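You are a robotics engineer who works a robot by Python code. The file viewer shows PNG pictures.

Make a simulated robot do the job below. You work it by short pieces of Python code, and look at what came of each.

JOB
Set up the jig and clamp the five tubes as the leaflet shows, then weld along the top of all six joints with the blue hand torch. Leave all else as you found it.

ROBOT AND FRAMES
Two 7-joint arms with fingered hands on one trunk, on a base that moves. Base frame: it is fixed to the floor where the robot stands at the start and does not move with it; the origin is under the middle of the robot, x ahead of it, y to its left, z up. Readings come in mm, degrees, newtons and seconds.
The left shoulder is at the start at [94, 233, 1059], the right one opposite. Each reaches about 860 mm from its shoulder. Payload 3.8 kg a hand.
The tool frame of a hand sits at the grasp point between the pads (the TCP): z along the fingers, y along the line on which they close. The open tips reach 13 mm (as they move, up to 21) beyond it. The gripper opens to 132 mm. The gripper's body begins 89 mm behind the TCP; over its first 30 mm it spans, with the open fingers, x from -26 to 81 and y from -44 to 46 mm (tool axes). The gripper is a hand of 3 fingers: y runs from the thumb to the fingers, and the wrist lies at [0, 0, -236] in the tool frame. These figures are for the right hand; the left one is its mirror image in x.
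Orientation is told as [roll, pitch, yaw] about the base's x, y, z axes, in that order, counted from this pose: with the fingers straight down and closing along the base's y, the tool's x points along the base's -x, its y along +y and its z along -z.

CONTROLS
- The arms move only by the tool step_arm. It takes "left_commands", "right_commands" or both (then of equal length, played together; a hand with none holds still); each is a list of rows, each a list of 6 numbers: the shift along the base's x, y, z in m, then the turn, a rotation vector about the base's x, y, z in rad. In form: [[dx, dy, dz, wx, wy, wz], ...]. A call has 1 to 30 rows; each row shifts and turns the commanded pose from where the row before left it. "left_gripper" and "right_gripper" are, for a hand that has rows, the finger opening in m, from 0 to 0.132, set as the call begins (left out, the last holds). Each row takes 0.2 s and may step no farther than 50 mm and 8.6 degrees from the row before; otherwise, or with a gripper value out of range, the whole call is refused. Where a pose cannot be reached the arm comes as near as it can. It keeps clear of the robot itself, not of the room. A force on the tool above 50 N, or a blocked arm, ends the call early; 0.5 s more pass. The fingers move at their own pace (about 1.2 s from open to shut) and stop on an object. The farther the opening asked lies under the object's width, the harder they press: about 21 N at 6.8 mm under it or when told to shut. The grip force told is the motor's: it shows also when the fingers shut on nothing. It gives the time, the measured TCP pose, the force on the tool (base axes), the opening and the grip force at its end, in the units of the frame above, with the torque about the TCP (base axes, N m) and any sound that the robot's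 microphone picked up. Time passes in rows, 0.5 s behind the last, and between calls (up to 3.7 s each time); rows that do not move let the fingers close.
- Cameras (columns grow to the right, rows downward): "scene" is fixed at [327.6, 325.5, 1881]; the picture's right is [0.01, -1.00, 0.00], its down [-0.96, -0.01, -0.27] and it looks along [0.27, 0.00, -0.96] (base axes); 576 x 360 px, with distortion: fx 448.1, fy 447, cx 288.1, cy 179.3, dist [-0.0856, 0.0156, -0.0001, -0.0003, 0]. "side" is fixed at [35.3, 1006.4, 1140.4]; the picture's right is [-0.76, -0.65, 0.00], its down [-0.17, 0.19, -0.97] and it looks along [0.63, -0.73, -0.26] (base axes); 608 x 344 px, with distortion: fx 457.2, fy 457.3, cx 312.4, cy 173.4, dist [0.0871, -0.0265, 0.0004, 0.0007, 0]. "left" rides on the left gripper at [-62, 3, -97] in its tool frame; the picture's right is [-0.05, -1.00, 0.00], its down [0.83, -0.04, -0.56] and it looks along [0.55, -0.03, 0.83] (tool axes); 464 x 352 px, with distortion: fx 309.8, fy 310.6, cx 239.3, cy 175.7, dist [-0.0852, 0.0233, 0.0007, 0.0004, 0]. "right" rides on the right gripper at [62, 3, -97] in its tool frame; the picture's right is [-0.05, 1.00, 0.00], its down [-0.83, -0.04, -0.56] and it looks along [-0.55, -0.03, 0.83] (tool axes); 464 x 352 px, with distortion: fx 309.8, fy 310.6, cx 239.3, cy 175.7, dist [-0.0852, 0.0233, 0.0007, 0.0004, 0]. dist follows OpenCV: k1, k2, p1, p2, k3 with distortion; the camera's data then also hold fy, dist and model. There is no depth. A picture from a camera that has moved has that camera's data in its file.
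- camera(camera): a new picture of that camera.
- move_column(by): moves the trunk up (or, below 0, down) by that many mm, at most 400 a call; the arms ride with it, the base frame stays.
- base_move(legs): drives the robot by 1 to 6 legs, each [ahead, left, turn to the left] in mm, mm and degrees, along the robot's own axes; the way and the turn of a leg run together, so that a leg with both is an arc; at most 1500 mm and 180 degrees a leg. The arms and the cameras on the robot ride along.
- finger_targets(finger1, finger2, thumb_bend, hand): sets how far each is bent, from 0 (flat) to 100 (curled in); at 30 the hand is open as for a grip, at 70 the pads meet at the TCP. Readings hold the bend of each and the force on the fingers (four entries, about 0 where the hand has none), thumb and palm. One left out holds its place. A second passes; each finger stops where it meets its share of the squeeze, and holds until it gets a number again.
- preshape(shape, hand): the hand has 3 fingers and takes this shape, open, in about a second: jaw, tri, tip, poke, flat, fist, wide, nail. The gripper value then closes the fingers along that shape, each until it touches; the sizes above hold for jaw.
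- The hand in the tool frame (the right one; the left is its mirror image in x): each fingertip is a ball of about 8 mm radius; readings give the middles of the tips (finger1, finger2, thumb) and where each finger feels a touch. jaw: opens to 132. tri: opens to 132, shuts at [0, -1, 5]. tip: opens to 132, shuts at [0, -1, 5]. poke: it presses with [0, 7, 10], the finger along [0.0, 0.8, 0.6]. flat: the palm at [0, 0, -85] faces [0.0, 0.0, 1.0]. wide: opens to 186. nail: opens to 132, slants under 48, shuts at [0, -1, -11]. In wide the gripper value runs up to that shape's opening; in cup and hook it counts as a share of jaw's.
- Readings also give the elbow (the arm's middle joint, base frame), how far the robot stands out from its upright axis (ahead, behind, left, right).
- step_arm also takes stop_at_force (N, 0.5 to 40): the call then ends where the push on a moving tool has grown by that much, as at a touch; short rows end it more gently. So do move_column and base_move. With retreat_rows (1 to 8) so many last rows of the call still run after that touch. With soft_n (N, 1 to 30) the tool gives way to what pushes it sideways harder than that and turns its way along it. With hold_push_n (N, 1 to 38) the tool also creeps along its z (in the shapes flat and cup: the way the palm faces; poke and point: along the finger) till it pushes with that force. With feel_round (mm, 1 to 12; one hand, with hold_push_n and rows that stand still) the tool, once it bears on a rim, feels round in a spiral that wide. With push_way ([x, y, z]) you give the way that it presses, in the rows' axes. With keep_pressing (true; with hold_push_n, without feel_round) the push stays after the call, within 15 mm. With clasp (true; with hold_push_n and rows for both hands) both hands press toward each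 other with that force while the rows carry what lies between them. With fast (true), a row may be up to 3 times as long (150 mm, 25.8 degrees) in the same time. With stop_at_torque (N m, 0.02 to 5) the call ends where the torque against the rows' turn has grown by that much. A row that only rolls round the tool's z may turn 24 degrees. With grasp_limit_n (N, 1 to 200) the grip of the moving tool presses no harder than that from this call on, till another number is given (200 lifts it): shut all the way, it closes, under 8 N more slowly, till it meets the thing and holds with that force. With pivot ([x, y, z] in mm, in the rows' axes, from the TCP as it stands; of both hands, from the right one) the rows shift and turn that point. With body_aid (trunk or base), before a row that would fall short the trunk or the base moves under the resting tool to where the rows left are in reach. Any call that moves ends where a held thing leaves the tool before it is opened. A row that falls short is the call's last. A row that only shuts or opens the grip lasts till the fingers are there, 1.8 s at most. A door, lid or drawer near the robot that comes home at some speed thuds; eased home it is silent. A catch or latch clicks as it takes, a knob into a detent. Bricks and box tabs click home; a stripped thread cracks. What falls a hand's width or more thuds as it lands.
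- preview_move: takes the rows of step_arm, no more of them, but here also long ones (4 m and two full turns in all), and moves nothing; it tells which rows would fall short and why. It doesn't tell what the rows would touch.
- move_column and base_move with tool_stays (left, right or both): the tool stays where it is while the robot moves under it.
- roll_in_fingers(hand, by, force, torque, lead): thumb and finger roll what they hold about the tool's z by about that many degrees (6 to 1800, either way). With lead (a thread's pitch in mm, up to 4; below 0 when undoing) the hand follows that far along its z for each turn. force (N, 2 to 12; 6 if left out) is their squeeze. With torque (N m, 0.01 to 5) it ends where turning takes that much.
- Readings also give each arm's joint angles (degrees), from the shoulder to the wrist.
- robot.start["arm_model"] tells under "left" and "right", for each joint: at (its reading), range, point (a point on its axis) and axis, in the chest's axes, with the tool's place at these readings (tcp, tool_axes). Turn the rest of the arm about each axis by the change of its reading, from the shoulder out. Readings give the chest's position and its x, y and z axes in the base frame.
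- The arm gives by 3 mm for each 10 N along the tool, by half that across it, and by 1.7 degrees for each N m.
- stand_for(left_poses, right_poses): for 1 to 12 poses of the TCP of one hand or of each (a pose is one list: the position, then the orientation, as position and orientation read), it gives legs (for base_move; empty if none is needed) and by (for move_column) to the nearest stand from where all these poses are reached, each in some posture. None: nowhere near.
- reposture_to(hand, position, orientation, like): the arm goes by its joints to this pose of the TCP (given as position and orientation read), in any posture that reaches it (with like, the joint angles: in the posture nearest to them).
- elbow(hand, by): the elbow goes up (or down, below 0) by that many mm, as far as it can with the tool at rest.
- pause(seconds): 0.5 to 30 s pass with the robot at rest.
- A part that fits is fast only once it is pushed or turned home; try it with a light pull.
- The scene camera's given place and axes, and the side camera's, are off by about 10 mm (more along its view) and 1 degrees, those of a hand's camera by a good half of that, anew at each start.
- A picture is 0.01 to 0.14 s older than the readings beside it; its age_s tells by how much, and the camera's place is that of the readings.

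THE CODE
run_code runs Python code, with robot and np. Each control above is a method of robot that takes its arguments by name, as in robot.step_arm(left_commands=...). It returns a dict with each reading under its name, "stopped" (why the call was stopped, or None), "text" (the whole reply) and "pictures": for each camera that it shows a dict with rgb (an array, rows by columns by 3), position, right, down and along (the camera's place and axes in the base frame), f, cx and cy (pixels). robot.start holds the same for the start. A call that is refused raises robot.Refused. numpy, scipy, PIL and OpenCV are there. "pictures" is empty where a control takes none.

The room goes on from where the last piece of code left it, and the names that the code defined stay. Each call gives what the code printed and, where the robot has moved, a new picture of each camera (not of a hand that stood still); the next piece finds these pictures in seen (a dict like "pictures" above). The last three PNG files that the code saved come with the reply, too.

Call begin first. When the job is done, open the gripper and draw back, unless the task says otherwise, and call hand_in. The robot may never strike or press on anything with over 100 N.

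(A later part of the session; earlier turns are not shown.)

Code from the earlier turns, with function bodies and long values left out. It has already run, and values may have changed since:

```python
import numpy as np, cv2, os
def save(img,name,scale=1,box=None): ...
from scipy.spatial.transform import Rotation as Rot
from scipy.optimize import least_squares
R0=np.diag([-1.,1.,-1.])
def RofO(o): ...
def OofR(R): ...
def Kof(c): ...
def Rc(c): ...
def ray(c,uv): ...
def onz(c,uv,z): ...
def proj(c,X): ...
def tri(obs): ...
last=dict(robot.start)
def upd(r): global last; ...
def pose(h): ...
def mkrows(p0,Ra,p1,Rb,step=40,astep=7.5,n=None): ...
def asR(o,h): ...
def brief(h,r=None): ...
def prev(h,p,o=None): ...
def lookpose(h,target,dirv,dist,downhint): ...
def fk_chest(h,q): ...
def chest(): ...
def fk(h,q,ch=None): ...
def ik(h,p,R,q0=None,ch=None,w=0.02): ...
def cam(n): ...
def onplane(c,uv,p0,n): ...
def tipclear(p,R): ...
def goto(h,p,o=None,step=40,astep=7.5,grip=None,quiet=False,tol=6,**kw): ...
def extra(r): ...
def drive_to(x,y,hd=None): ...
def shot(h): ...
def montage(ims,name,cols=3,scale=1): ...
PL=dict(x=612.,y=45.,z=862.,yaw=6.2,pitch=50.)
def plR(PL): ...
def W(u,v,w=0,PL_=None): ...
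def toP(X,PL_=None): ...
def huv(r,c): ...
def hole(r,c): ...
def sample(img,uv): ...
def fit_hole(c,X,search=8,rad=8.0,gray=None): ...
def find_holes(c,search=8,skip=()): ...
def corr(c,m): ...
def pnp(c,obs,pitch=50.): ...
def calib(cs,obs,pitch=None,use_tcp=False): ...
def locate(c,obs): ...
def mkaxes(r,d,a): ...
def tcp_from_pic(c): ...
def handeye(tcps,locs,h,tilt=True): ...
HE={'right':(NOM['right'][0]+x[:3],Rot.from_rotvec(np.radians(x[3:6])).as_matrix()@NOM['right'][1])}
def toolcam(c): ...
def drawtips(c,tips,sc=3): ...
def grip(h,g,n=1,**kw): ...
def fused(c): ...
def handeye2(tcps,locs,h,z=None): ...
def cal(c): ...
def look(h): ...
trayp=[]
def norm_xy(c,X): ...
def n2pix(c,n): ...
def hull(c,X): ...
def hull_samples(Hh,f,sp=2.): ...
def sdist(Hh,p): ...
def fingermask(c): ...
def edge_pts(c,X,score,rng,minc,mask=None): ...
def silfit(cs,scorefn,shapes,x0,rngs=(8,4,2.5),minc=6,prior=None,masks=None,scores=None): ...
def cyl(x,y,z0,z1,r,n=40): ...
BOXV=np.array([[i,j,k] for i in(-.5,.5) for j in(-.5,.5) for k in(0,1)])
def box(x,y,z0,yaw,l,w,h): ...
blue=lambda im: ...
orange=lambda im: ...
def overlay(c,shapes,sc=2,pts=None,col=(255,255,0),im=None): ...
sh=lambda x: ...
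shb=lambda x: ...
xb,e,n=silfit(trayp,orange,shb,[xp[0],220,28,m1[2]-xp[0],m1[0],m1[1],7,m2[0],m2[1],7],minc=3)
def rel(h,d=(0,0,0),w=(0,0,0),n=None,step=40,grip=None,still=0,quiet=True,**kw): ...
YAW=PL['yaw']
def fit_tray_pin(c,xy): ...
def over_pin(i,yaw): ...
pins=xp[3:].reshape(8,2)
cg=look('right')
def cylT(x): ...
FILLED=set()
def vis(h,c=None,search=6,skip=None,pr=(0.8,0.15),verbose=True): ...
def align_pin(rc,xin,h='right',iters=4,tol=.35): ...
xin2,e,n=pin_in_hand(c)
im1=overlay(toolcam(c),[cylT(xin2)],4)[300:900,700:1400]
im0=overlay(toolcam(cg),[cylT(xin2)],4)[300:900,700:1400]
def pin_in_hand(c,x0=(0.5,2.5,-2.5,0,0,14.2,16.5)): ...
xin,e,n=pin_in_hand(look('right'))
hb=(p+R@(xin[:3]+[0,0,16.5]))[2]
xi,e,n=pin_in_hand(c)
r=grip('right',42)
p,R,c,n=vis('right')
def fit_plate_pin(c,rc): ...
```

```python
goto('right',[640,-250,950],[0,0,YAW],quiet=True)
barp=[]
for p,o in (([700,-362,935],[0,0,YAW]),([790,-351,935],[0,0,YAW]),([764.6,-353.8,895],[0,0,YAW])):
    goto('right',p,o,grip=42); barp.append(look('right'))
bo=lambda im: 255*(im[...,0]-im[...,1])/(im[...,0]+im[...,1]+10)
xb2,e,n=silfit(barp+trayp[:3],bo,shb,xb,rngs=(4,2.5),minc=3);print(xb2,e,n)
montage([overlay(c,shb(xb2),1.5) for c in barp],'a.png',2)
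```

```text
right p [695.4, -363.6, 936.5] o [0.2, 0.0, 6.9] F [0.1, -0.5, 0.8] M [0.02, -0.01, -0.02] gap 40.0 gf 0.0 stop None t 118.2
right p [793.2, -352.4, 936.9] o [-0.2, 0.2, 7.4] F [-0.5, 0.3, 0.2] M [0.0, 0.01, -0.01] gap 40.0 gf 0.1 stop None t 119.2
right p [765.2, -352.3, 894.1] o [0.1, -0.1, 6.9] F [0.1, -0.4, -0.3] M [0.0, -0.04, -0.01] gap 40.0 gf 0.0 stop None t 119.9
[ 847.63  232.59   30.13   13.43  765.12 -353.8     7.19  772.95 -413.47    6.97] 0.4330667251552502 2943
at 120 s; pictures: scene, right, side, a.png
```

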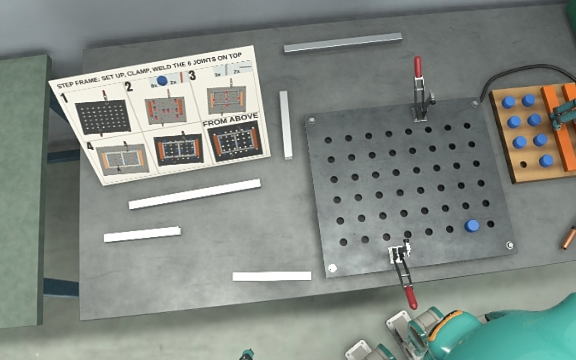

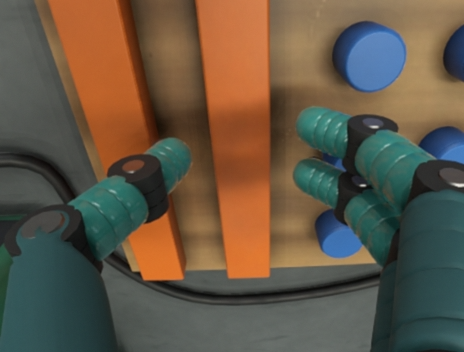

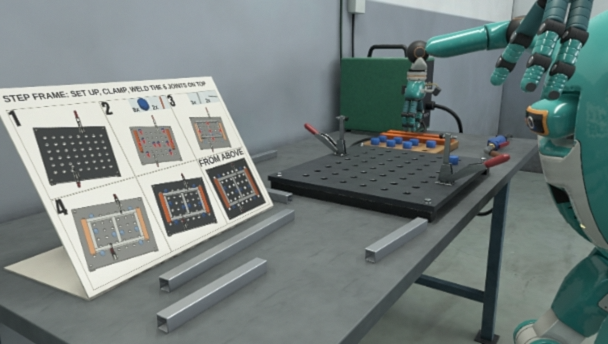

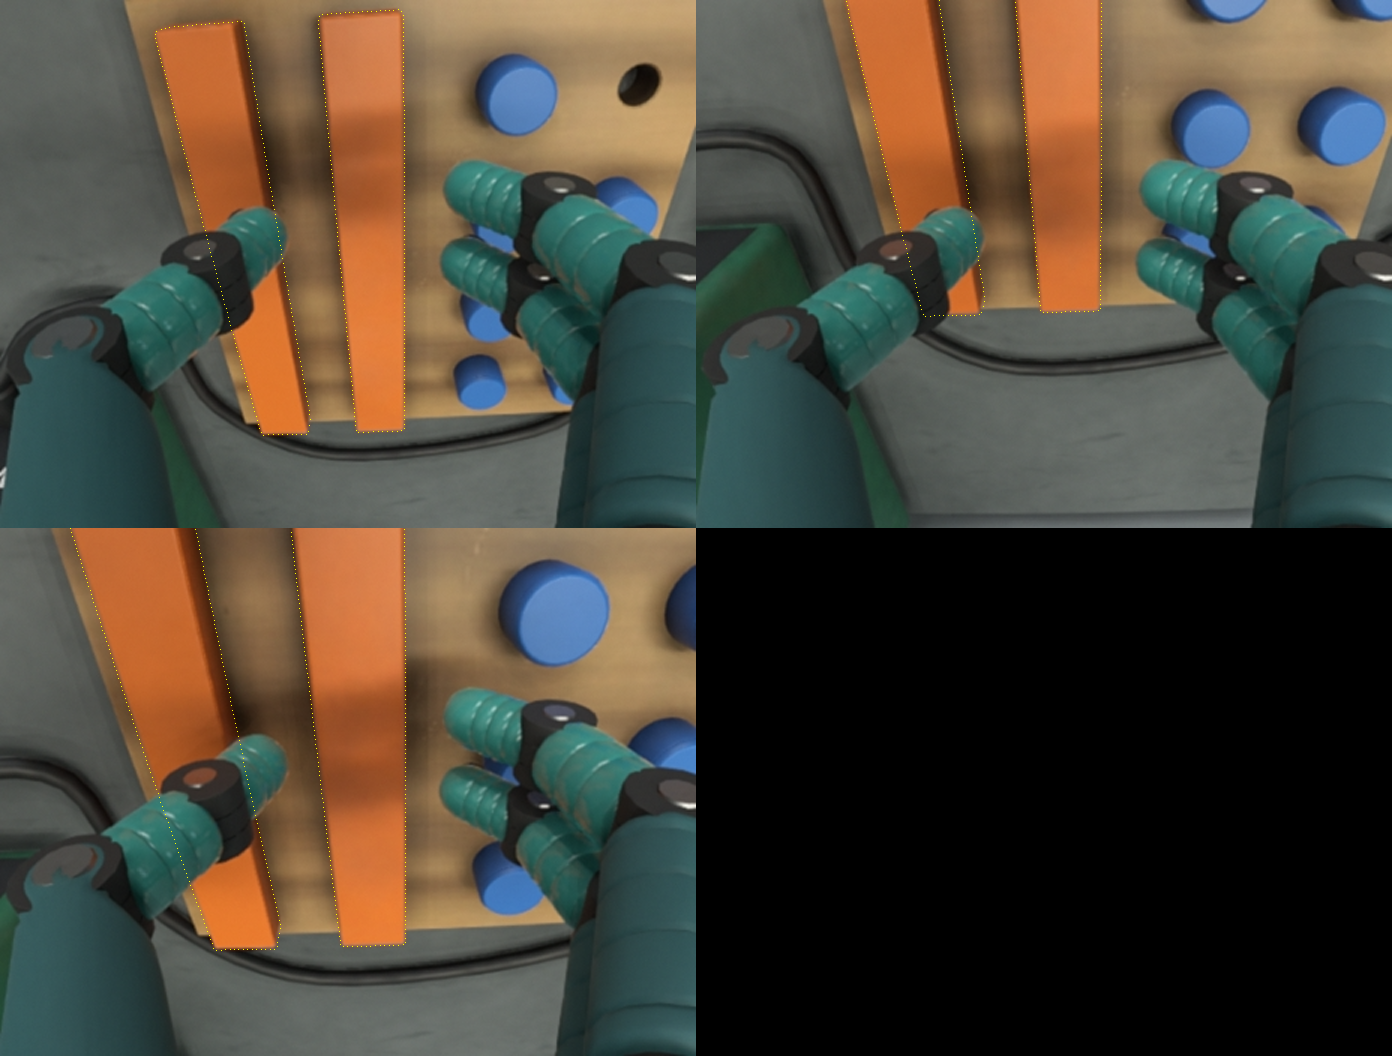

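```python
def settle(h): return rel(h,n=1)
BL,BW,BH=231.5,29.6,16.
ZBT=861.3
def fit_tray_bar(c,x0):
    return silfit([c],bo,lambda x:[box(x[0],x[1],ZBT-BH+2,x[2],BL,BW,BH-2)],x0,rngs=(5,2.5),minc=3,prior=lambda x:[(x[0]-x0[0])*3])
settle('right');c=look('right');xa,e,n=fit_tray_bar(c,xb2[4:7]);print(xa,e,n)
p,R=c['ftcp'];Rt=RofO([0,0,xa[2]])
d=np.r_[xa[:2],p[2]]-p+Rt@[0,.3,0];w=np.degrees(Rot.from_matrix(Rt@R.T).as_rotvec());print(d,w)
rel('right',d,w,still=1)
r=rel('right',[0,0,859.8-p[2]],step=4,stop_at_force=3,quiet=False)
r=grip('right',15,grasp_limit_n=30); brief('right'); print(r['right_fingertips'],r['right_finger forces'],r['right_touch'],extra(r))
cg=look('right');print(fit_tray_bar(cg,xb2[4:7]))
```

```text
[ 765.37 -353.78    7.18] 0.5367022572271898 305
[ 0.62 -1.22  0.  ] [-0.17  0.    0.29]
right p [764.9, -353.1, 858.8] o [-0.3, -0.2, 7.1] F [0.0, 0.1, -0.4] M [0.01, 0.05, 0.01] gap 40.0 gf 0.1 stop None t 123.2
right p [765.0, -354.3, 858.8] o [-0.2, -0.2, 7.1] F [1.6, 0.1, -0.2] M [0.06, 0.04, 0.02] gap 25.3 gf 20.3 stop None t 124.2
[[11.2, 21.0, 4.9], [-11.9, 20.4, 4.9], [-0.1, -20.2, 3.5]] [9.5, 9.4, 0.0, 0.0, 19.5, 0.1] [[11.7, 14.8, 4.9], [-10.8, 14.5, 5.0], [0.2, -13.7, 3.9]] 
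(array([ 766.73, -353.27,    7.16]), np.float64(0.5605563129037908), 300)
at 124 s; pictures: scene, right, side
```

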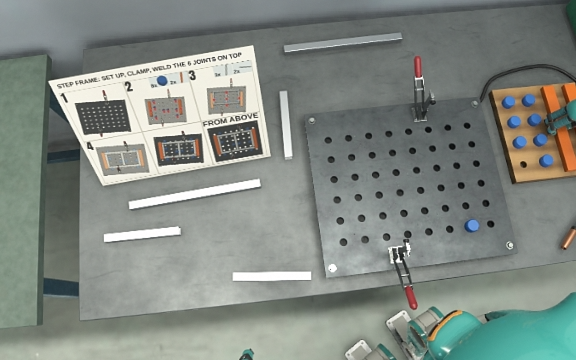

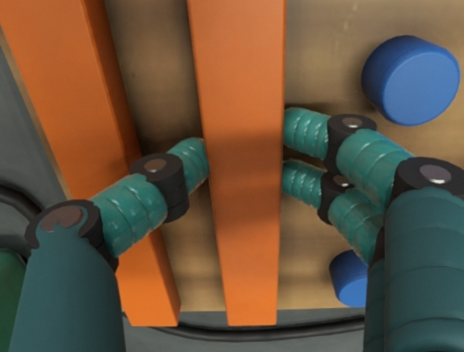

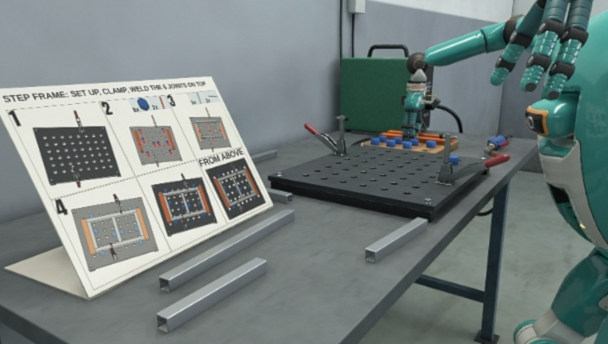

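```python
r=rel('right',[0,0,30],step=3,stop_at_force=15,quiet=False)
r=rel('right',[0,0,30],step=10,still=3,quiet=False);print(r.get('right_mean force'),r['right_finger forces'])
c=look('right')
def boxT(x,l,w,h):   # tool frame: x[:3] middle of the top face, x[3:6] rotation (deg)
    return (BOXV*[l,w,h])@Rot.from_rotvec(np.radians(x[3:6])).as_matrix().T+x[:3]
def bar_in_hand(c,x0,wx=3):
    x0=np.array(x0,float)
    return silfit([toolcam(c)],bo,lambda x:[boxT(x,BL,BW,BH-2)],x0,rngs=(8,4,2.5),minc=3,prior=lambda x:[(x[0]-x0[0])*wx,(x[3]-x0[3])*10])
p,R=cg['ftcp'];x0=np.r_[R.T@(np.r_[xb2[4:6],ZBT]-p),0,0,0];print(x0)
xg=bar_in_hand(cg,x0);print(xg);xl=bar_in_hand(c,xg[0]);print(xl)
s=cam('side');u=proj(s,pose('right')[0]).astype(int);save(s['rgb'],'b.png',8,(u[0]-60,u[1]-30,u[0]+60,u[1]+45))
```

```text
right p [766.2, -354.3, 888.8] o [-0.3, -0.2, 7.1] F [0.0, 0.1, -8.2] M [-0.02, 0.0, -0.02] gap 24.6 gf 21.2 stop None t 126.7
right p [765.0, -353.7, 918.7] o [-0.3, -0.2, 7.1] F [-0.1, 0.7, -9.0] M [0.01, -0.04, 0.01] gap 24.6 gf 21.2 stop None t 128.1
[-0.26, 0.15, -9.03] [8.9, 9.4, 0.1, 0.1, 18.1, 0.0]
[-0.82  0.09 -2.76  0.    0.    0.  ]
(array([ 0.35,  0.48, -4.16, -0.  ,  0.07, -0.  ]), np.float64(0.2255730209012296), 303)
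(array([ 1.78,  0.74, -2.31,  0.  , -0.51,  0.09]), np.float64(0.20451178892886018), 300)
at 128 s; pictures: scene, right, side, b.png
```

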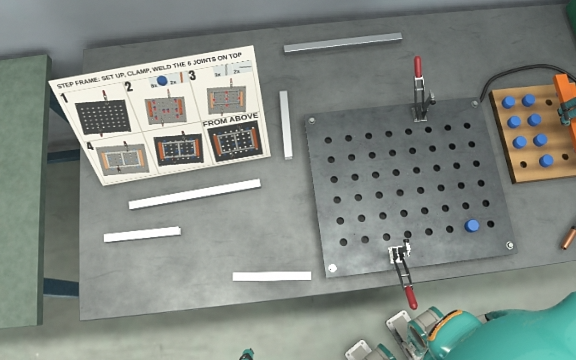

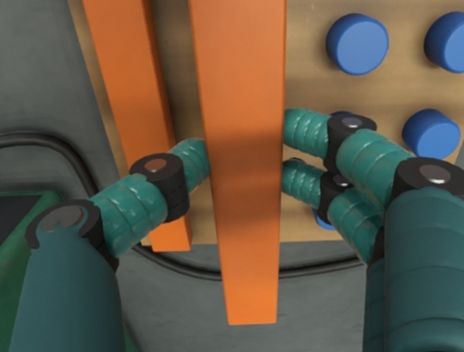

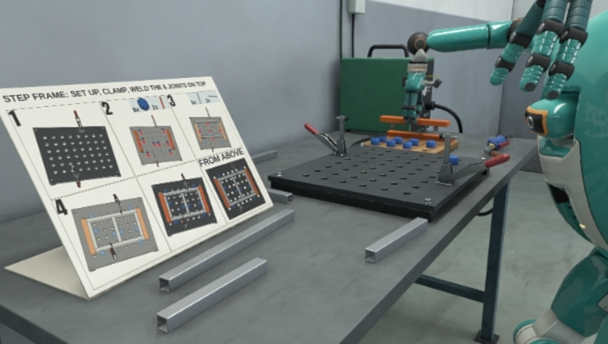

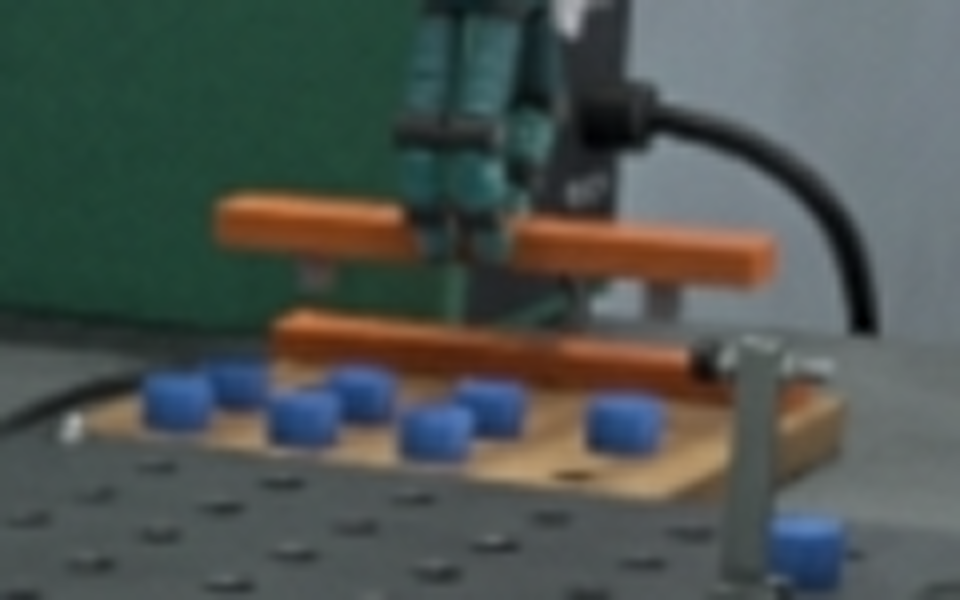

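```python
goto('right',W(0,-260,75),[0,0,YAW],step=25)
goto('right',W(0,175,75),[0,0,YAW],step=25)
goto('right',W(0,175,40),[0,0,YAW],step=15)
settle('right')
def align_bar(v,xin,h='right',iters=4,tol=.35):
    Rin=Rot.from_rotvec(np.radians(xin[3:6])).as_matrix()
    for it in range(iters):
        p,R,c,n=vis(h,verbose=(it==0));Rb=R@Rin
        pc=p+R@(xin[:3]+Rin@[0,0,28]);e=np.array([0,v,0])-pc;hgt=-e[2];e[2]=0
        w=np.degrees(Rot.from_matrix(R0@Rb.T).as_rotvec())
        print('  err',e[:2],'rot',w,'peg h',round(hgt,1),'n',n)
        if np.linalg.norm(e)<tol and np.abs(w).max()<.2: break
        rel(h,plR(PL)@e,plR(PL)@w,still=1,pivot=[float(a) for a in plR(PL)@(pc-p)])
    return c,p,R
c=look('right');xl2=bar_in_hand(c,np.r_[-.3,xl[0][1:]],wx=30);print(xl2,bar_in_hand(cg,np.r_[-.3,xg[0][1:]],wx=30))
```

```text
right p [650.3, -211.5, 934.3] o [0.0, 0.0, 7.2] F [-0.1, 0.8, -9.8] M [-0.01, -0.03, -0.01] gap 24.9 gf 21.3 stop None t 130.1
right p [622.8, 34.1, 932.5] o [0.1, 0.1, 7.2] F [0.2, -0.5, -9.6] M [0.03, -0.02, 0.0] gap 24.8 gf 20.9 stop None t 133.2
!! MISS 187.9 0.2 [-57.7, 146.6, 85.2, 106.0, 106.0, -77.8, -1.8] right hand out of reach, approached as far as the arm can: row 11 (row 11: joint 2 at its end (1 is at the shoulder); short by 20.0 mm and 0.0 degrees)
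right p [622.4, 35.5, 933.2] o [0.2, 0.2, 7.3] F [-0.5, 0.2, -9.1] M [-0.01, 0.03, 0.04] gap 24.8 gf 21.3 stop None t 133.9
!! MISS 189.8 0.3 [-57.4, 146.3, 86.4, 106.0, 106.0, -78.7, -1.5] right hand out of reach, approached as far as the arm can: row 1 (row 1: joint 2 at its end (1 is at the shoulder); short by 14.0 mm and 0.0 degrees)
(array([-0.3 ,  0.57, -2.21,  0.01, -0.11, -0.01]), np.float64(0.4189736882658582), 296) (array([-0.3 ,  0.48, -4.08, -0.01,  0.21,  0.01]), np.float64(0.2145958738330162), 304)
at 134 s; pictures: scene, right, side
```

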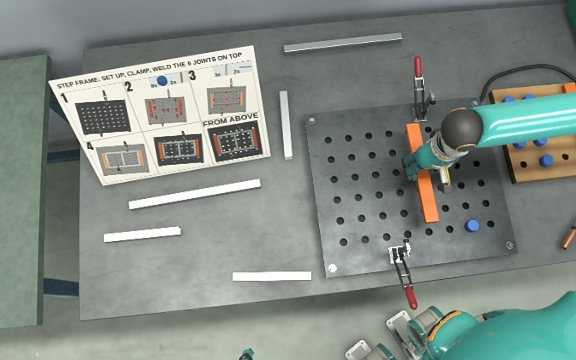

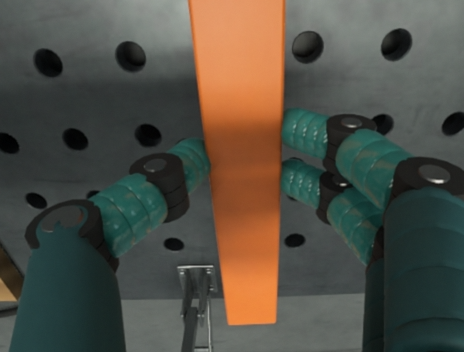

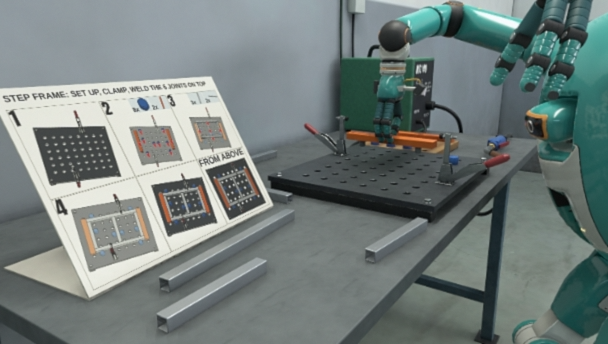

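```python
class Miss(Exception): pass
_goto=goto
def goto(h,p,o=None,**kw):
    r=_goto(h,p,o,**kw)
    if r['miss'] and not (r['stopped'] and 'stop_at_force' in kw): raise Miss(str(r['stopped']))
    return r
goto('right',W(0,-175,75),[0,0,YAW],step=25);print(last['right_joint angles'])
goto('right',W(0,-175,42),[0,0,YAW],step=15)
settle('right')
c=look('right');xl2=bar_in_hand(c,np.r_[0,xl[0][1:]],wx=3);print(xl2)
xin=xl2[0].copy();xin[0]=-0.2;xin[4]=-.3
c,p,R=align_bar(-175,xin)
```

```text
right p [643.1, -128.1, 931.1] o [0.0, 0.0, 6.9] F [0.2, 0.0, -9.0] M [0.01, 0.03, 0.02] gap 23.5 gf 21.2 stop None t 136.3
[-49.6, 118.6, 70.8, 122.0, 104.4, -76.3, -14.6]
right p [638.2, -127.0, 900.0] o [0.0, 0.0, 6.9] F [0.4, 0.1, -9.7] M [0.0, 0.01, 0.03] gap 23.5 gf 21.3 stop None t 137.4
(array([ 5.92, -0.3 , -2.21,  0.01, -2.01,  0.07]), np.float64(0.16351634774094884), 298)
few holes 2
  err [2.06 0.52] rot [-0.05  0.32  0.4 ] peg h 16.3 n 2
few holes 2
  err [-1.6 -0.9] rot [ 0.01  0.41 -0.16] peg h 15.9 n 2
few holes 2
  err [1.52 1.13] rot [-0.12 -0.28 -0.05] peg h 15.5 n 2
few holes 2
  err [-1.22  0.73] rot [-0.02  0.29 -0.01] peg h 15.9 n 2
at 140 s; pictures: scene, right, side
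```

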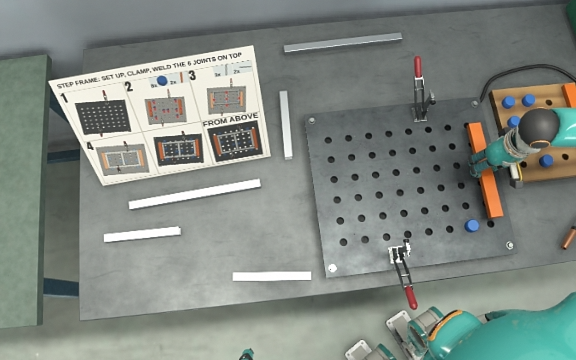

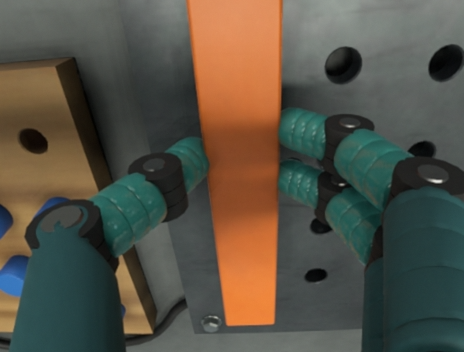

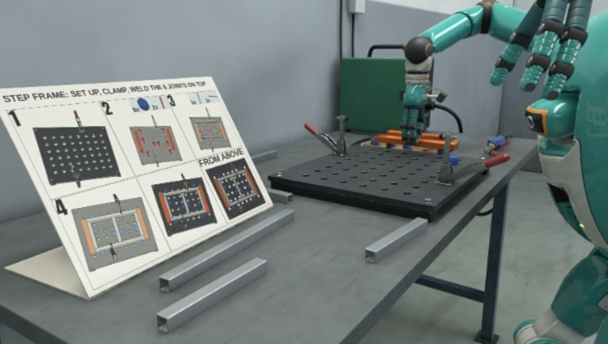

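```python
def vis(h,c=None,search=6,skip=None,pr=(0.7,0.12),verbose=True):
    c=c or look(h)
    obs=find_holes(c,search,skip if skip is not None else FILLED)
    p0,Ra=c['ftcp']
    if len(obs)<1: 
        print('no holes'); return toP(p0),plR(PL).T@Ra,c,len(obs)
    X=np.array([hole(a[0],a[1]) for a in obs]);U=np.array([a[2] for a in obs])
    def mk(m):
        R=Rot.from_rotvec(np.radians(m[3:])).as_matrix()@Ra;p=p0+m[:3];q=dict(c);q['position']=p+R@HE[h][0];q['right'],q['down'],q['along']=HE[h][1]@R.T;q['ftcp']=(p,R);return q
    s=least_squares(lambda m:np.r_[(proj(mk(m),X)-U).ravel()/.2,m[:3]/pr[0],m[3:]/pr[1]],np.zeros(6),loss='soft_l1',f_scale=2)
    q=mk(s.x);p,R=q['ftcp']
    if verbose: print('vis n',len(obs),'shift',s.x,'rms',(np.sqrt(np.mean(s.fun[:-6]**2))*.2).round(2))
    return toP(p),plR(PL).T@R,q,len(obs)
def bar_err(v,xin,h='right',verbose=False):
    Rin=Rot.from_rotvec(np.radians(xin[3:6])).as_matrix()
    p,R,c,n=vis(h,verbose=verbose);Rb=R@Rin
    pc=p+R@(xin[:3]+Rin@[0,0,28]);e=np.array([0,v,0])-pc;hgt=-e[2];e[2]=0
    w=np.degrees(Rot.from_matrix(R0@Rb.T).as_rotvec())
    print('  err',e[:2],'rot',w,'peg h',round(hgt,1),'n',n)
    return e,w,hgt,pc-p,c
xin=bar_in_hand(look('right'),np.r_[-.2,xin[1:]],wx=300)[0];print(xin)
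for k in range(3):
    e,w,hg,pv,c=bar_err(-175,xin,verbose=True); settle('right')
for k in range(3):
    rel('right',[0,0,-3],still=1); e,w,hg,pv,c=bar_err(-175,xin)
```

```text
[-0.2  -0.28 -1.87  0.02 -0.67 -0.03]
vis n 2 shift [ 0.16 -0.93 -0.41 -0.03  0.    0.02] rms 0.02
  err [-0.05 -1.1 ] rot [-0.11  0.05 -0.15] peg h 15.8 n 2
vis n 2 shift [ 0.08 -0.95 -0.34 -0.03 -0.    0.02] rms 0.02
  err [-0.09 -1.07] rot [-0.11  0.05 -0.14] peg h 15.8 n 2
vis n 2 shift [ 0.16 -0.97 -0.37 -0.03 -0.    0.02] rms 0.02
  err [-0.12 -1.05] rot [-0.11  0.05 -0.15] peg h 15.8 n 2
  err [ 0.25 -0.66] rot [-0.06  0.05 -0.14] peg h 13.1 n 2
  err [-0.14 -0.37] rot [-0.12  0.05 -0.15] peg h 9.7 n 2
  err [-0.72 -1.2 ] rot [-0.17  0.04 -0.14] peg h 6.5 n 2
at 143 s; pictures: scene, right, side
```

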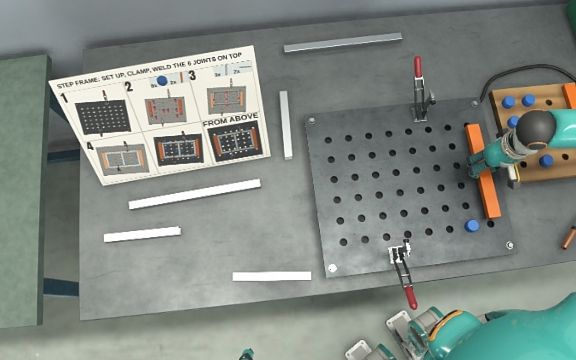

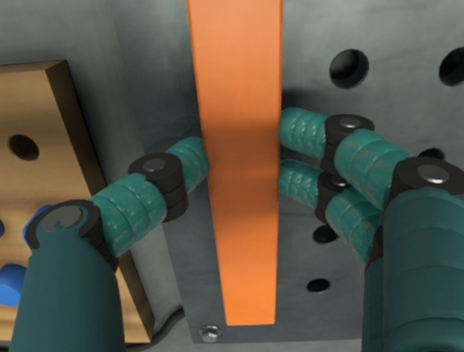

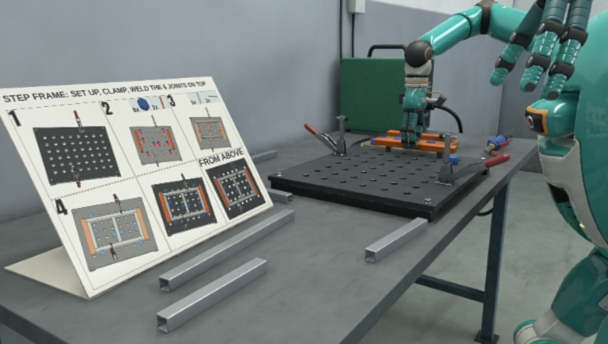

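```python
rel('right',plR(PL)@[-.2,-.85,-1.5],plR(PL)@[-.1,0,-.14],still=1)
e,w,hg,pv,c=bar_err(-175,xin)
r=rel('right',[0,0,-hg-12],step=2,stop_at_force=5,quiet=False)
e,w,hg,pv,c=bar_err(-175,xin);print(bar_in_hand(c,xin,wx=300))
```

```text
err [0.07 0.06] rot [-0.11  0.07 -0.13] peg h 5.7 n 2
right p [641.1, -125.4, 873.0] o [0.2, 0.5, 7.2] F [3.2, -0.4, -5.9] M [0.0, -0.01, 0.0] gap 24.0 gf 21.3 stop None t 145.2
  err [-0.43 -0.38] rot [-0.15  0.09 -0.09] peg h -11.0 n 2
(array([-0.2 , -0.42, -1.83,  0.02, -0.71,  0.19]), np.float64(0.3566076314028934), 296)
at 145 s; pictures: scene, right, side
```

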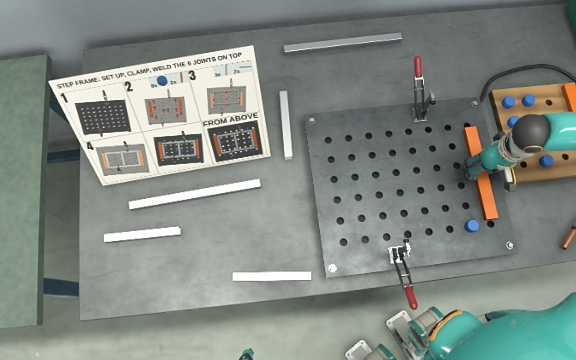

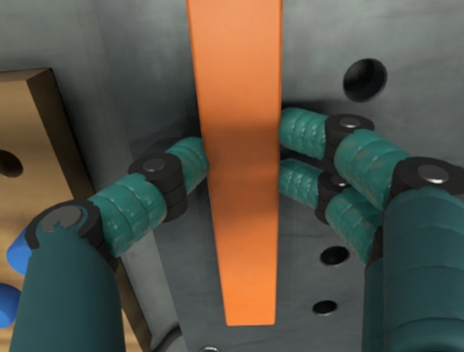

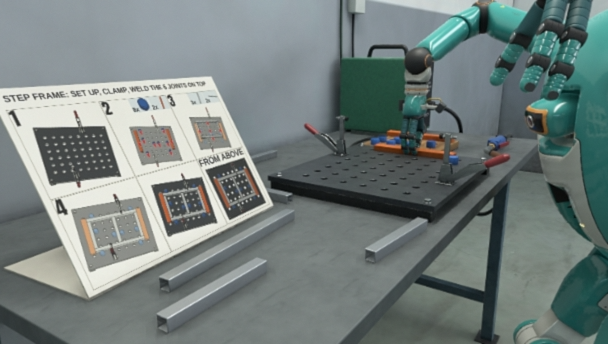

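```python
r=rel('right',[0,0,-6],n=6,stop_at_force=12,quiet=False)
e,w,hg,pv,c=bar_err(-175,xin)
r=grip('right',46);brief('right')
rel('right',[0,0,70],step=15,still=1)
for k in (1,2,3,4): FILLED.add((k,7))
p,R,c,n=vis('right')
def fit_plate_bar(cs,v):
    X=W(0,v,0)
    x,e,n=silfit(cs,bo,lambda x:[boxT([x[0],x[1],x[2],0,x[3],x[4]],BL,BW,-14)],[X[0],X[1],X[2]+16,0,YAW],rngs=(5,2.5),minc=3,prior=lambda x:[toP(x[:3])[0]*3])
    return toP(x[:3]),x[3],x[4]-YAW,e
print(fit_plate_bar([c],-175))
goto('right',[640,-130,1010],[0,0,YAW])
q,e,mg,el=ik('right',np.array([680,-130,1010.]),RofO([0,0,YAW]),[110,70,-40,110,110,-100,-30]);print(q,e,mg,el)
r=upd(robot.reposture_to(hand='right',position=[680,-130,1010],orientation=[0,0,float(YAW)],like=[float(a) for a in q]));brief('right');print(r['right_joint angles'],r['right_elbow'],extra(r))
```

```text
right p [641.1, -125.0, 872.6] o [-0.3, 0.5, 7.2] F [1.9, -0.9, -6.0] M [0.03, 0.01, 0.01] gap 25.3 gf 21.4 stop stopped in row 6 (right hand): the force on the tool changed by as much as was asked; the commanded pose now lies on the row's line, as far along as the tool got t 147.1
    stopped in row 6 (right hand): the force on the tool changed by as much as was asked; the commanded pose now lies on the row's line, as far along as the tool got
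  err [-0.66 -0.63] rot [ 0.35  0.13 -0.1 ] peg h -11.4 n 2
right p [640.0, -126.8, 870.8] o [-0.3, 0.6, 7.1] F [0.0, -0.8, 0.0] M [0.04, 0.05, 0.0] gap 45.9 gf 0.1 stop None t 148.8
vis n 3 shift [-0.15 -0.12 -0.49 -0.06 -0.03  0.08] rms 0.11
(array([ -10.86, -174.67,   21.53]), np.float64(-3.1039159391899234), np.float64(0.14795509153136344), np.float64(0.1963035319710866))
right p [638.3, -130.6, 1009.1] o [0.2, 0.0, 7.3] F [0.3, 0.3, -0.2] M [0.0, 0.01, 0.03] gap 46.0 gf 0.0 stop None t 151.2
[116.63 102.25 -81.37 118.64 109.69 -91.85 -20.15] 0.006551302636318822 23.146883601447357 [ 585.96 -413.16 1226.77]
right p [681.3, -129.5, 1010.2] o [0.1, 0.0, 7.2] F [-0.1, 0.1, 0.4] M [0.02, 0.01, 0.02] gap 46.0 gf 0.1 stop None t 156.6
[113.9, 101.8, -78.8, 118.4, 109.5, -91.9, -20.1] [585.1, -410.4, 1225.9]
at 157 s; pictures: scene, right, side
```

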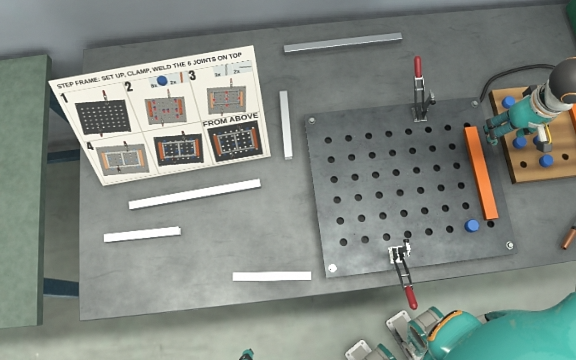

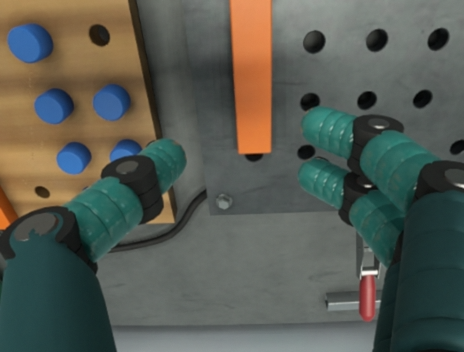

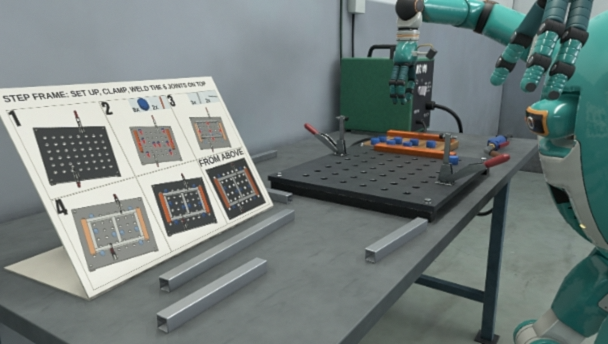

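```python
def J(h): print('  q',last[h+'_joint angles'],'elbow',last[h+'_elbow'],'chest',last['chest position'])
goto('right',[775,-250,980],[0,0,YAW],quiet=True);J('right')
goto('right',[775,-350,940],[0,0,YAW],quiet=True);J('right')
goto('right',[773,-413.5,895],[0,0,YAW]);J('right')
settle('right');c=look('right');xa,e,n=fit_tray_bar(c,xb2[7:10]);print(xa,e,n)
```

```text
q [103.5, 111.1, -81.6, 101.0, 106.6, -87.6, -49.3] elbow [552.8, -453.2, 1221.1] chest [171.0, -57.1, 1120.2]
  q [96.3, 120.4, -87.8, 97.6, 108.3, -78.5, -65.3] elbow [510.8, -479.7, 1224.0] chest [171.2, -57.5, 1120.2]
right p [773.5, -412.7, 893.8] o [-0.2, 0.2, 7.0] F [-0.1, -0.3, 0.2] M [-0.02, -0.01, -0.02] gap 45.9 gf 0.1 stop None t 159.9
  q [91.5, 122.4, -95.5, 93.3, 110.7, -69.0, -75.7] elbow [500.7, -485.8, 1230.2] chest [171.2, -57.4, 1120.2]
[ 773.28 -413.14    7.22] 0.49043529740921504 305
at 160 s; pictures: scene, right, side
```

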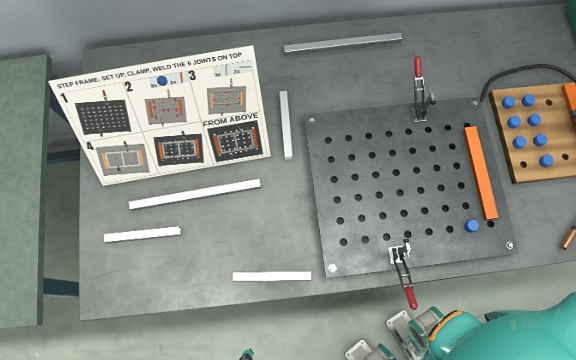

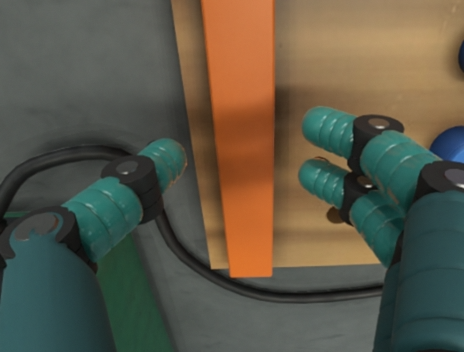

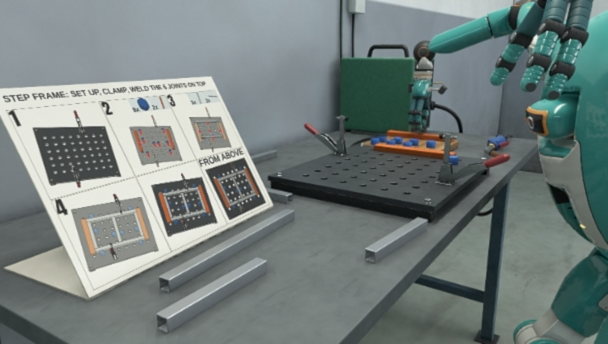

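```python
p,R=c['ftcp'];Rt=RofO([0,0,YAW]);ctr=(xa[:2]+xb2[7:9])/2
d=np.r_[ctr,p[2]]-p+Rt@[0,.3,0];w=np.degrees(Rot.from_matrix(Rt@R.T).as_rotvec());print(d,w)
rel('right',d,w,still=1,grip=42)
r=rel('right',[0,0,859.5-p[2]],step=4,stop_at_force=3,quiet=False)
r=grip('right',15,grasp_limit_n=30); brief('right'); print(r['right_finger forces'],r['right_touch'],extra(r))
settle('right');cg=look('right')
p,R=cg['ftcp'];x0=np.r_[R.T@(np.r_[ctr,ZBT]-p),0,0,0];print(x0)
xg=bar_in_hand(cg,x0,wx=300);print(xg)
r=rel('right',[0,0,30],step=3,stop_at_force=15,quiet=False)
r=rel('right',[0,0,48],step=12,still=1,quiet=False)
xl=bar_in_hand(look('right'),xg[0],wx=300);print(xl)
goto('right',[775,-250,935],[0,0,YAW],step=25);J('right')
goto('right',W(0,-120,78),[0,0,YAW],step=25);J('right')
r=prev('right',W(0,175,78),[0,0,YAW])
```

```text
[-0.22  0.28  0.  ] [ 0.4   0.   -0.02]
right p [772.3, -412.2, 860.7] o [0.2, 0.1, 7.1] F [0.1, 0.3, 0.5] M [-0.03, -0.03, -0.03] gap 42.7 gf 0.1 stop None t 163.0
right p [772.3, -413.1, 860.3] o [0.3, 0.1, 7.1] F [0.2, -0.2, -0.2] M [0.04, -0.03, 0.01] gap 26.4 gf 20.9 stop None t 164.3
[9.1, 9.6, 0.0, 0.0, 18.9, 0.0] [[11.8, 15.1, 5.2], [-12.3, 14.5, 4.9], [0.0, -14.5, 2.2]] 
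[-0.71 -0.56 -1.22  0.    0.    0.  ]
(array([-0.71, -0.06, -2.12, -0.01, -0.09, -0.07]), np.float64(0.2646157274534184), 300)
right p [774.3, -412.9, 890.5] o [0.2, 0.2, 7.1] F [-0.9, -0.1, -9.2] M [0.02, 0.01, 0.02] gap 26.3 gf 21.5 stop None t 167.0
right p [773.6, -413.9, 938.6] o [0.2, 0.1, 7.1] F [-0.3, 1.0, -9.4] M [0.01, -0.01, -0.04] gap 26.3 gf 21.0 stop None t 168.3
(array([-0.71,  0.04, -0.73,  0.  , -0.24, -0.  ]), np.float64(0.29460771594817814), 300)
right p [773.7, -250.7, 936.3] o [-0.1, -0.3, 7.0] F [0.3, -0.1, -8.1] M [-0.01, -0.05, 0.02] gap 26.2 gf 20.6 stop None t 170.3
  q [98.1, 110.1, -84.2, 103.0, 104.6, -79.5, -48.3] elbow [556.7, -448.7, 1218.0] chest [170.9, -58.5, 1122.7]
right p [633.2, -72.4, 933.1] o [-0.2, 0.1, 7.0] F [-0.5, -1.4, -9.8] M [0.0, 0.02, 0.02] gap 25.6 gf 21.1 stop None t 172.7
  q [107.8, 91.4, -81.4, 126.8, 101.4, -81.7, -3.7] elbow [622.3, -368.3, 1208.3] chest [171.8, -56.5, 1119.2]
every row is in reach
right fingertips at the last pose, as now bent (base frame): [[583.0, 239.0, 932.0], [607.0, 242.0, 932.0], [601.0, 200.0, 933.0]]
at 173 s; pictures: scene, right, side
```

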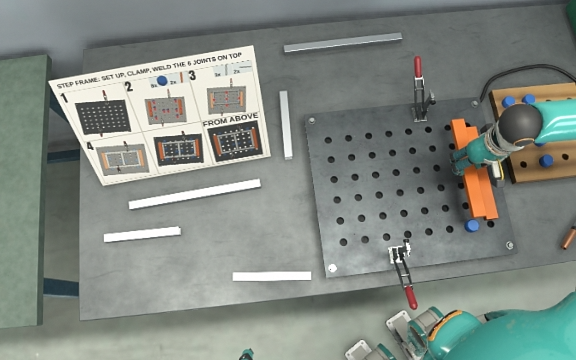

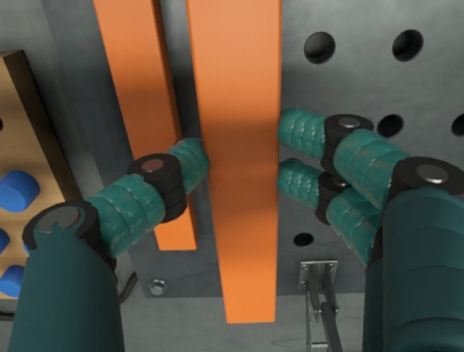

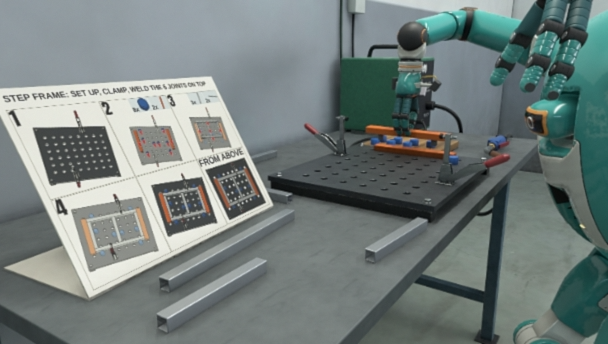

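```python
goto('right',W(0,175,78),[0,0,YAW],step=25);J('right')
goto('right',W(0,175,46),[0,0,YAW],step=15)
settle('right')
xin=bar_in_hand(look('right'),np.r_[-.3,xl[0][1:]],wx=300)[0];print(xin)
e,w,hg,pv,c=bar_err(175,xin,verbose=True)
rel('right',plR(PL)@(e*.8+[0,0,-3]),plR(PL)@w*.8,still=1)
E=[];Wr=[]
for k in range(3):
    e,w,hg,pv,c=bar_err(175,xin);E.append(e);Wr.append(w)
    if k<2: rel('right',[0,0,-3],still=1)
rel('right',plR(PL)@(np.mean(E,0)+[0,0,-2]),plR(PL)@np.mean(Wr,0),still=1)
e,w,hg,pv,c=bar_err(175,xin)
```

```text
right p [598.9, 220.2, 937.0] o [0.0, -0.2, 7.0] F [0.3, 0.9, -8.9] M [-0.01, -0.01, -0.02] gap 25.2 gf 20.9 stop None t 175.5
  q [115.8, 37.6, -81.4, 79.4, 99.8, -86.8, 3.9] elbow [623.6, -76.3, 1183.6] chest [169.0, -57.0, 1123.3]
right p [596.4, 220.6, 901.6] o [0.2, 0.2, 7.4] F [-0.2, -0.5, -9.4] M [0.01, -0.03, 0.0] gap 25.2 gf 21.0 stop None t 176.6
[-0.3  -0.51 -0.46  0.01 -0.59 -0.09]
vis n 4 shift [-0.11  0.28  0.38 -0.   -0.01  0.04] rms 0.06
  err [ 0.48 -0.99] rot [-0.16  0.45 -0.45] peg h 17.1 n 4
  err [-0.33 -0.13] rot [-0.21  0.4   0.07] peg h 14.6 n 4
  err [-0.83 -0.39] rot [-0.14  0.35  0.08] peg h 11.5 n 4
  err [0.55 0.07] rot [-0.2   0.36  0.07] peg h 8.9 n 5
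  err [ 1.01 -0.02] rot [ 0.32 -0.21  0.1 ] peg h 7.4 n 5
at 180 s; pictures: scene, right, side
```

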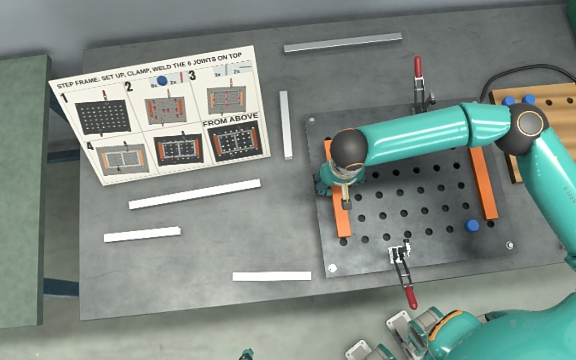

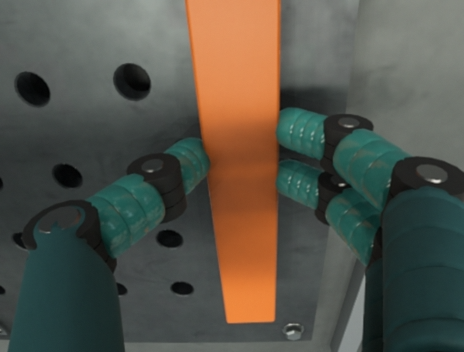

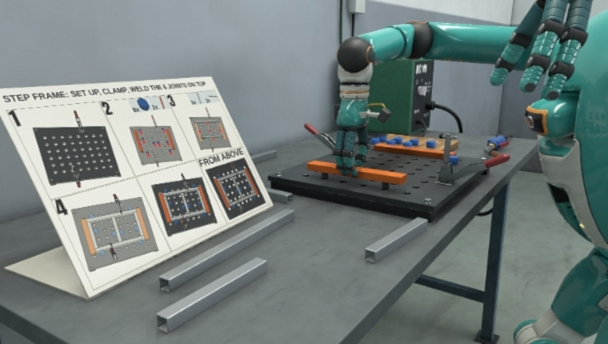

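```python
r=rel('right',plR(PL)@[0.4,0,-2],still=1);e,w,hg,pv,c=bar_err(175,xin)
r=rel('right',[0,0,-hg-12],step=2,stop_at_force=6,quiet=False)
e,w,hg,pv,c=bar_err(175,xin)
if hg<-9:
    r=rel('right',[0,0,-6],n=6,stop_at_force=10,quiet=False)
    e,w,hg,pv,c=bar_err(175,xin)
    r=grip('right',46);brief('right')
    rel('right',[0,0,70],step=15,still=1)
    for k in (1,2,3,4): FILLED.add((k,0))
```

```text
err [ 0.2 -0.2] rot [ 0.33 -0.18  0.08] peg h 5.4 n 5
right p [597.9, 220.3, 874.3] o [-0.2, 0.7, 7.0] F [1.5, 2.7, -6.3] M [0.08, -0.03, 0.01] gap 25.2 gf 20.9 stop None t 182.9
  err [-0.68  0.24] rot [ 0.23 -0.1   0.1 ] peg h -11.4 n 3
right p [597.8, 220.5, 874.3] o [-0.2, 0.7, 7.0] F [2.4, 0.0, -7.1] M [0.1, -0.03, -0.01] gap 25.6 gf 21.0 stop stopped in row 6 (right hand): the force on the tool changed by as much as was asked; the commanded pose now lies on the row's line, as far along as the tool got t 184.8
    stopped in row 6 (right hand): the force on the tool changed by as much as was asked; the commanded pose now lies on the row's line, as far along as the tool got
  err [-0.64  0.02] rot [ 0.27 -0.09  0.08] peg h -11.4 n 3
right p [595.4, 220.4, 871.2] o [-0.3, 0.8, 7.0] F [-0.7, -0.5, -0.1] M [0.01, 0.02, 0.01] gap 46.1 gf 0.0 stop None t 186.7
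at 188 s; pictures: scene, right, side
```

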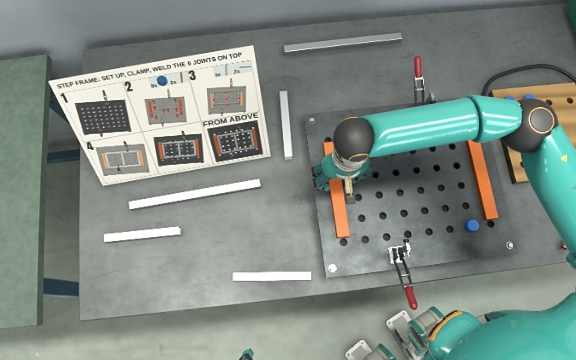

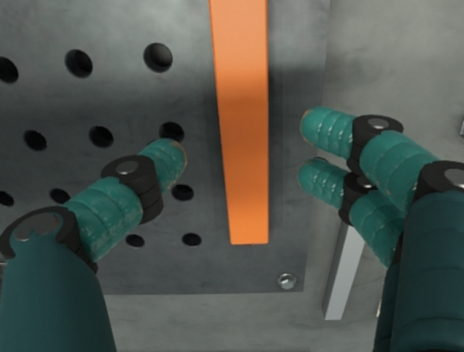

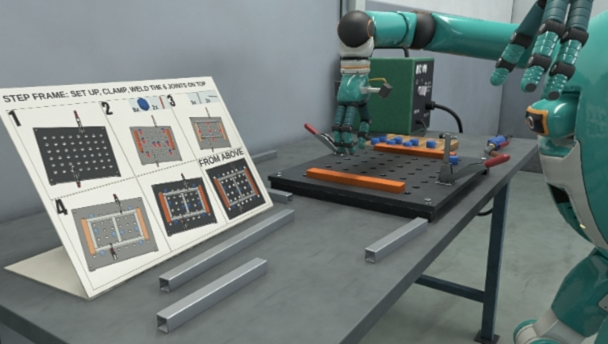

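```python
ZT=845.5;ZPT=862.
def fit_tray_pin(c,xy):
    return silfit([c],blue,lambda x:[cyl(x[0],x[1],ZT,ZPT,14.15)],xy,rngs=(6,2.5))
def pick_pin(i,yaw):
    R=RofO([0,0,yaw]);off=R@np.array([0.3,1.8,0])
    goto('right',np.r_[pins[i],935]-off,R,grip=40,quiet=True)
    goto('right',np.r_[pins[i],885]-off,R,quiet=True);settle('right')
    c=look('right');x,e,n=fit_tray_pin(c,pins[i]);print('pin',i,x-pins[i],round(e,2),n,'gap',last['right_finger_gap'])
    assert np.linalg.norm(x-pins[i])<3.5 and n>30 and last['right_finger_gap']<44
    d=np.r_[(x*2+pins[i])/3,0]-off-c['ftcp'][0];d[2]=0
    rel('right',d*.8)
    r=rel('right',[0,0,860.5-c['ftcp'][0][2]],step=4,stop_at_force=3.5)
    assert last['right_position'][2]<864,'stopped high'
    r=grip('right',14,grasp_limit_n=14); print(' grip',r['right_finger_gap'],r['right_finger forces'],r['right_force'])
    assert 18<r['right_finger_gap']<28
    r=rel('right',[0,0,25],step=5,stop_at_force=9)
    assert not r['stopped'],r['stopped']
    rel('right',[0,0,55],step=25)
def put_pin(rc,yaw):
    R=RofO([0,0,yaw]);uv=huv(*rc)
    goto('right',W(uv[0],uv[1],80)-R@[.5,2.5,0],R,quiet=True)
    goto('right',W(uv[0],uv[1],42)-R@[.5,2.5,0],R,quiet=True,step=20);settle('right')
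    xin,e,n=pin_in_hand(look('right'));print(' in hand',xin[:3],round(e,2),n)
    assert n>25 and np.linalg.norm(xin[:3]-[.5,2.5,-2])<4
    def err():
        p,Rr_,c,n=vis('right',verbose=False);e=uv-(p+Rr_@(xin[:3]+[0,0,31]));h=-e[2];e[2]=0;print('  err',e[:2],'h',round(h,1),'n',n);return e,h
    e,h=err();rel('right',plR(PL)@(e*.85+[0,0,-3]),still=1)
    e,h=err();rel('right',plR(PL)@(e*.5+[0,0,-3]),still=1)
    e,h=err()
    r=rel('right',plR(PL)@(e*.4+[0,0,-h-15]),step=2.5,stop_at_force=5)
    e,h=err();print('  F',r['right_force'])
    assert h<-10,'not in'
    r=rel('right',[0,0,-4],n=4,stop_at_force=6)
    grip('right',38);rel('right',[0,0,45],step=15,still=1);FILLED.add(rc)
    p,Rr_,c,n=vis('right',verbose=False);print(' placed',rc,fit_plate_pin(c,rc))
    rel('right',[0,0,25])
goto('right',W(0,60,85),[0,0,YAW+90],quiet=True);J('right')
goto('right',W(30,-200,85),[0,0,YAW+90],quiet=True);J('right')
pick_pin(4,YAW+90);J('right')
goto('right',W(0,-180,85),[0,0,YAW+90],quiet=True)
put_pin((3,4),YAW+90);J('right')
```

```text
q [109.1, 58.3, -74.2, 104.4, 98.3, -89.5, -82.0] elbow [663.0, -189.5, 1175.9] chest [170.8, -56.7, 1120.5]
  q [96.7, 105.0, -72.7, 124.6, 103.4, -82.5, -110.0] elbow [577.1, -429.6, 1213.8] chest [170.6, -56.9, 1120.7]
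pin 4 [-0.25 -0.55] 0.18 94 gap 38.5
 grip 21.9 [5.9, 5.2, 0.0, 0.0, 11.1, 0.1] [1.1, -0.4, -0.1]
  q [92.7, 129.8, -82.5, 123.4, 106.9, -74.7, -138.7] elbow [463.9, -501.5, 1244.7] chest [169.8, -58.1, 1121.7]
 in hand [ 2.16  1.98 -4.98] 0.22 54
  err [ 0.15 -0.1 ] h 14.4 n 7
  err [-0.1  -0.01] h 11.9 n 8
  err [-0.05  0.1 ] h 9.0 n 8
  err [0.18 0.21] h -12.6 n 8
  F [0.6, 0.2, 0.5]
 placed (3, 4) (array([ 0.23, -0.03,  1.17, 17.27, 13.93]), np.float64(0.10860162514906084), 89)
  q [105.1, 72.6, -71.4, 120.5, 100.1, -88.2, -80.4] elbow [659.7, -272.6, 1183.2] chest [171.8, -56.7, 1118.5]
at 214 s; pictures: scene, right, side
```

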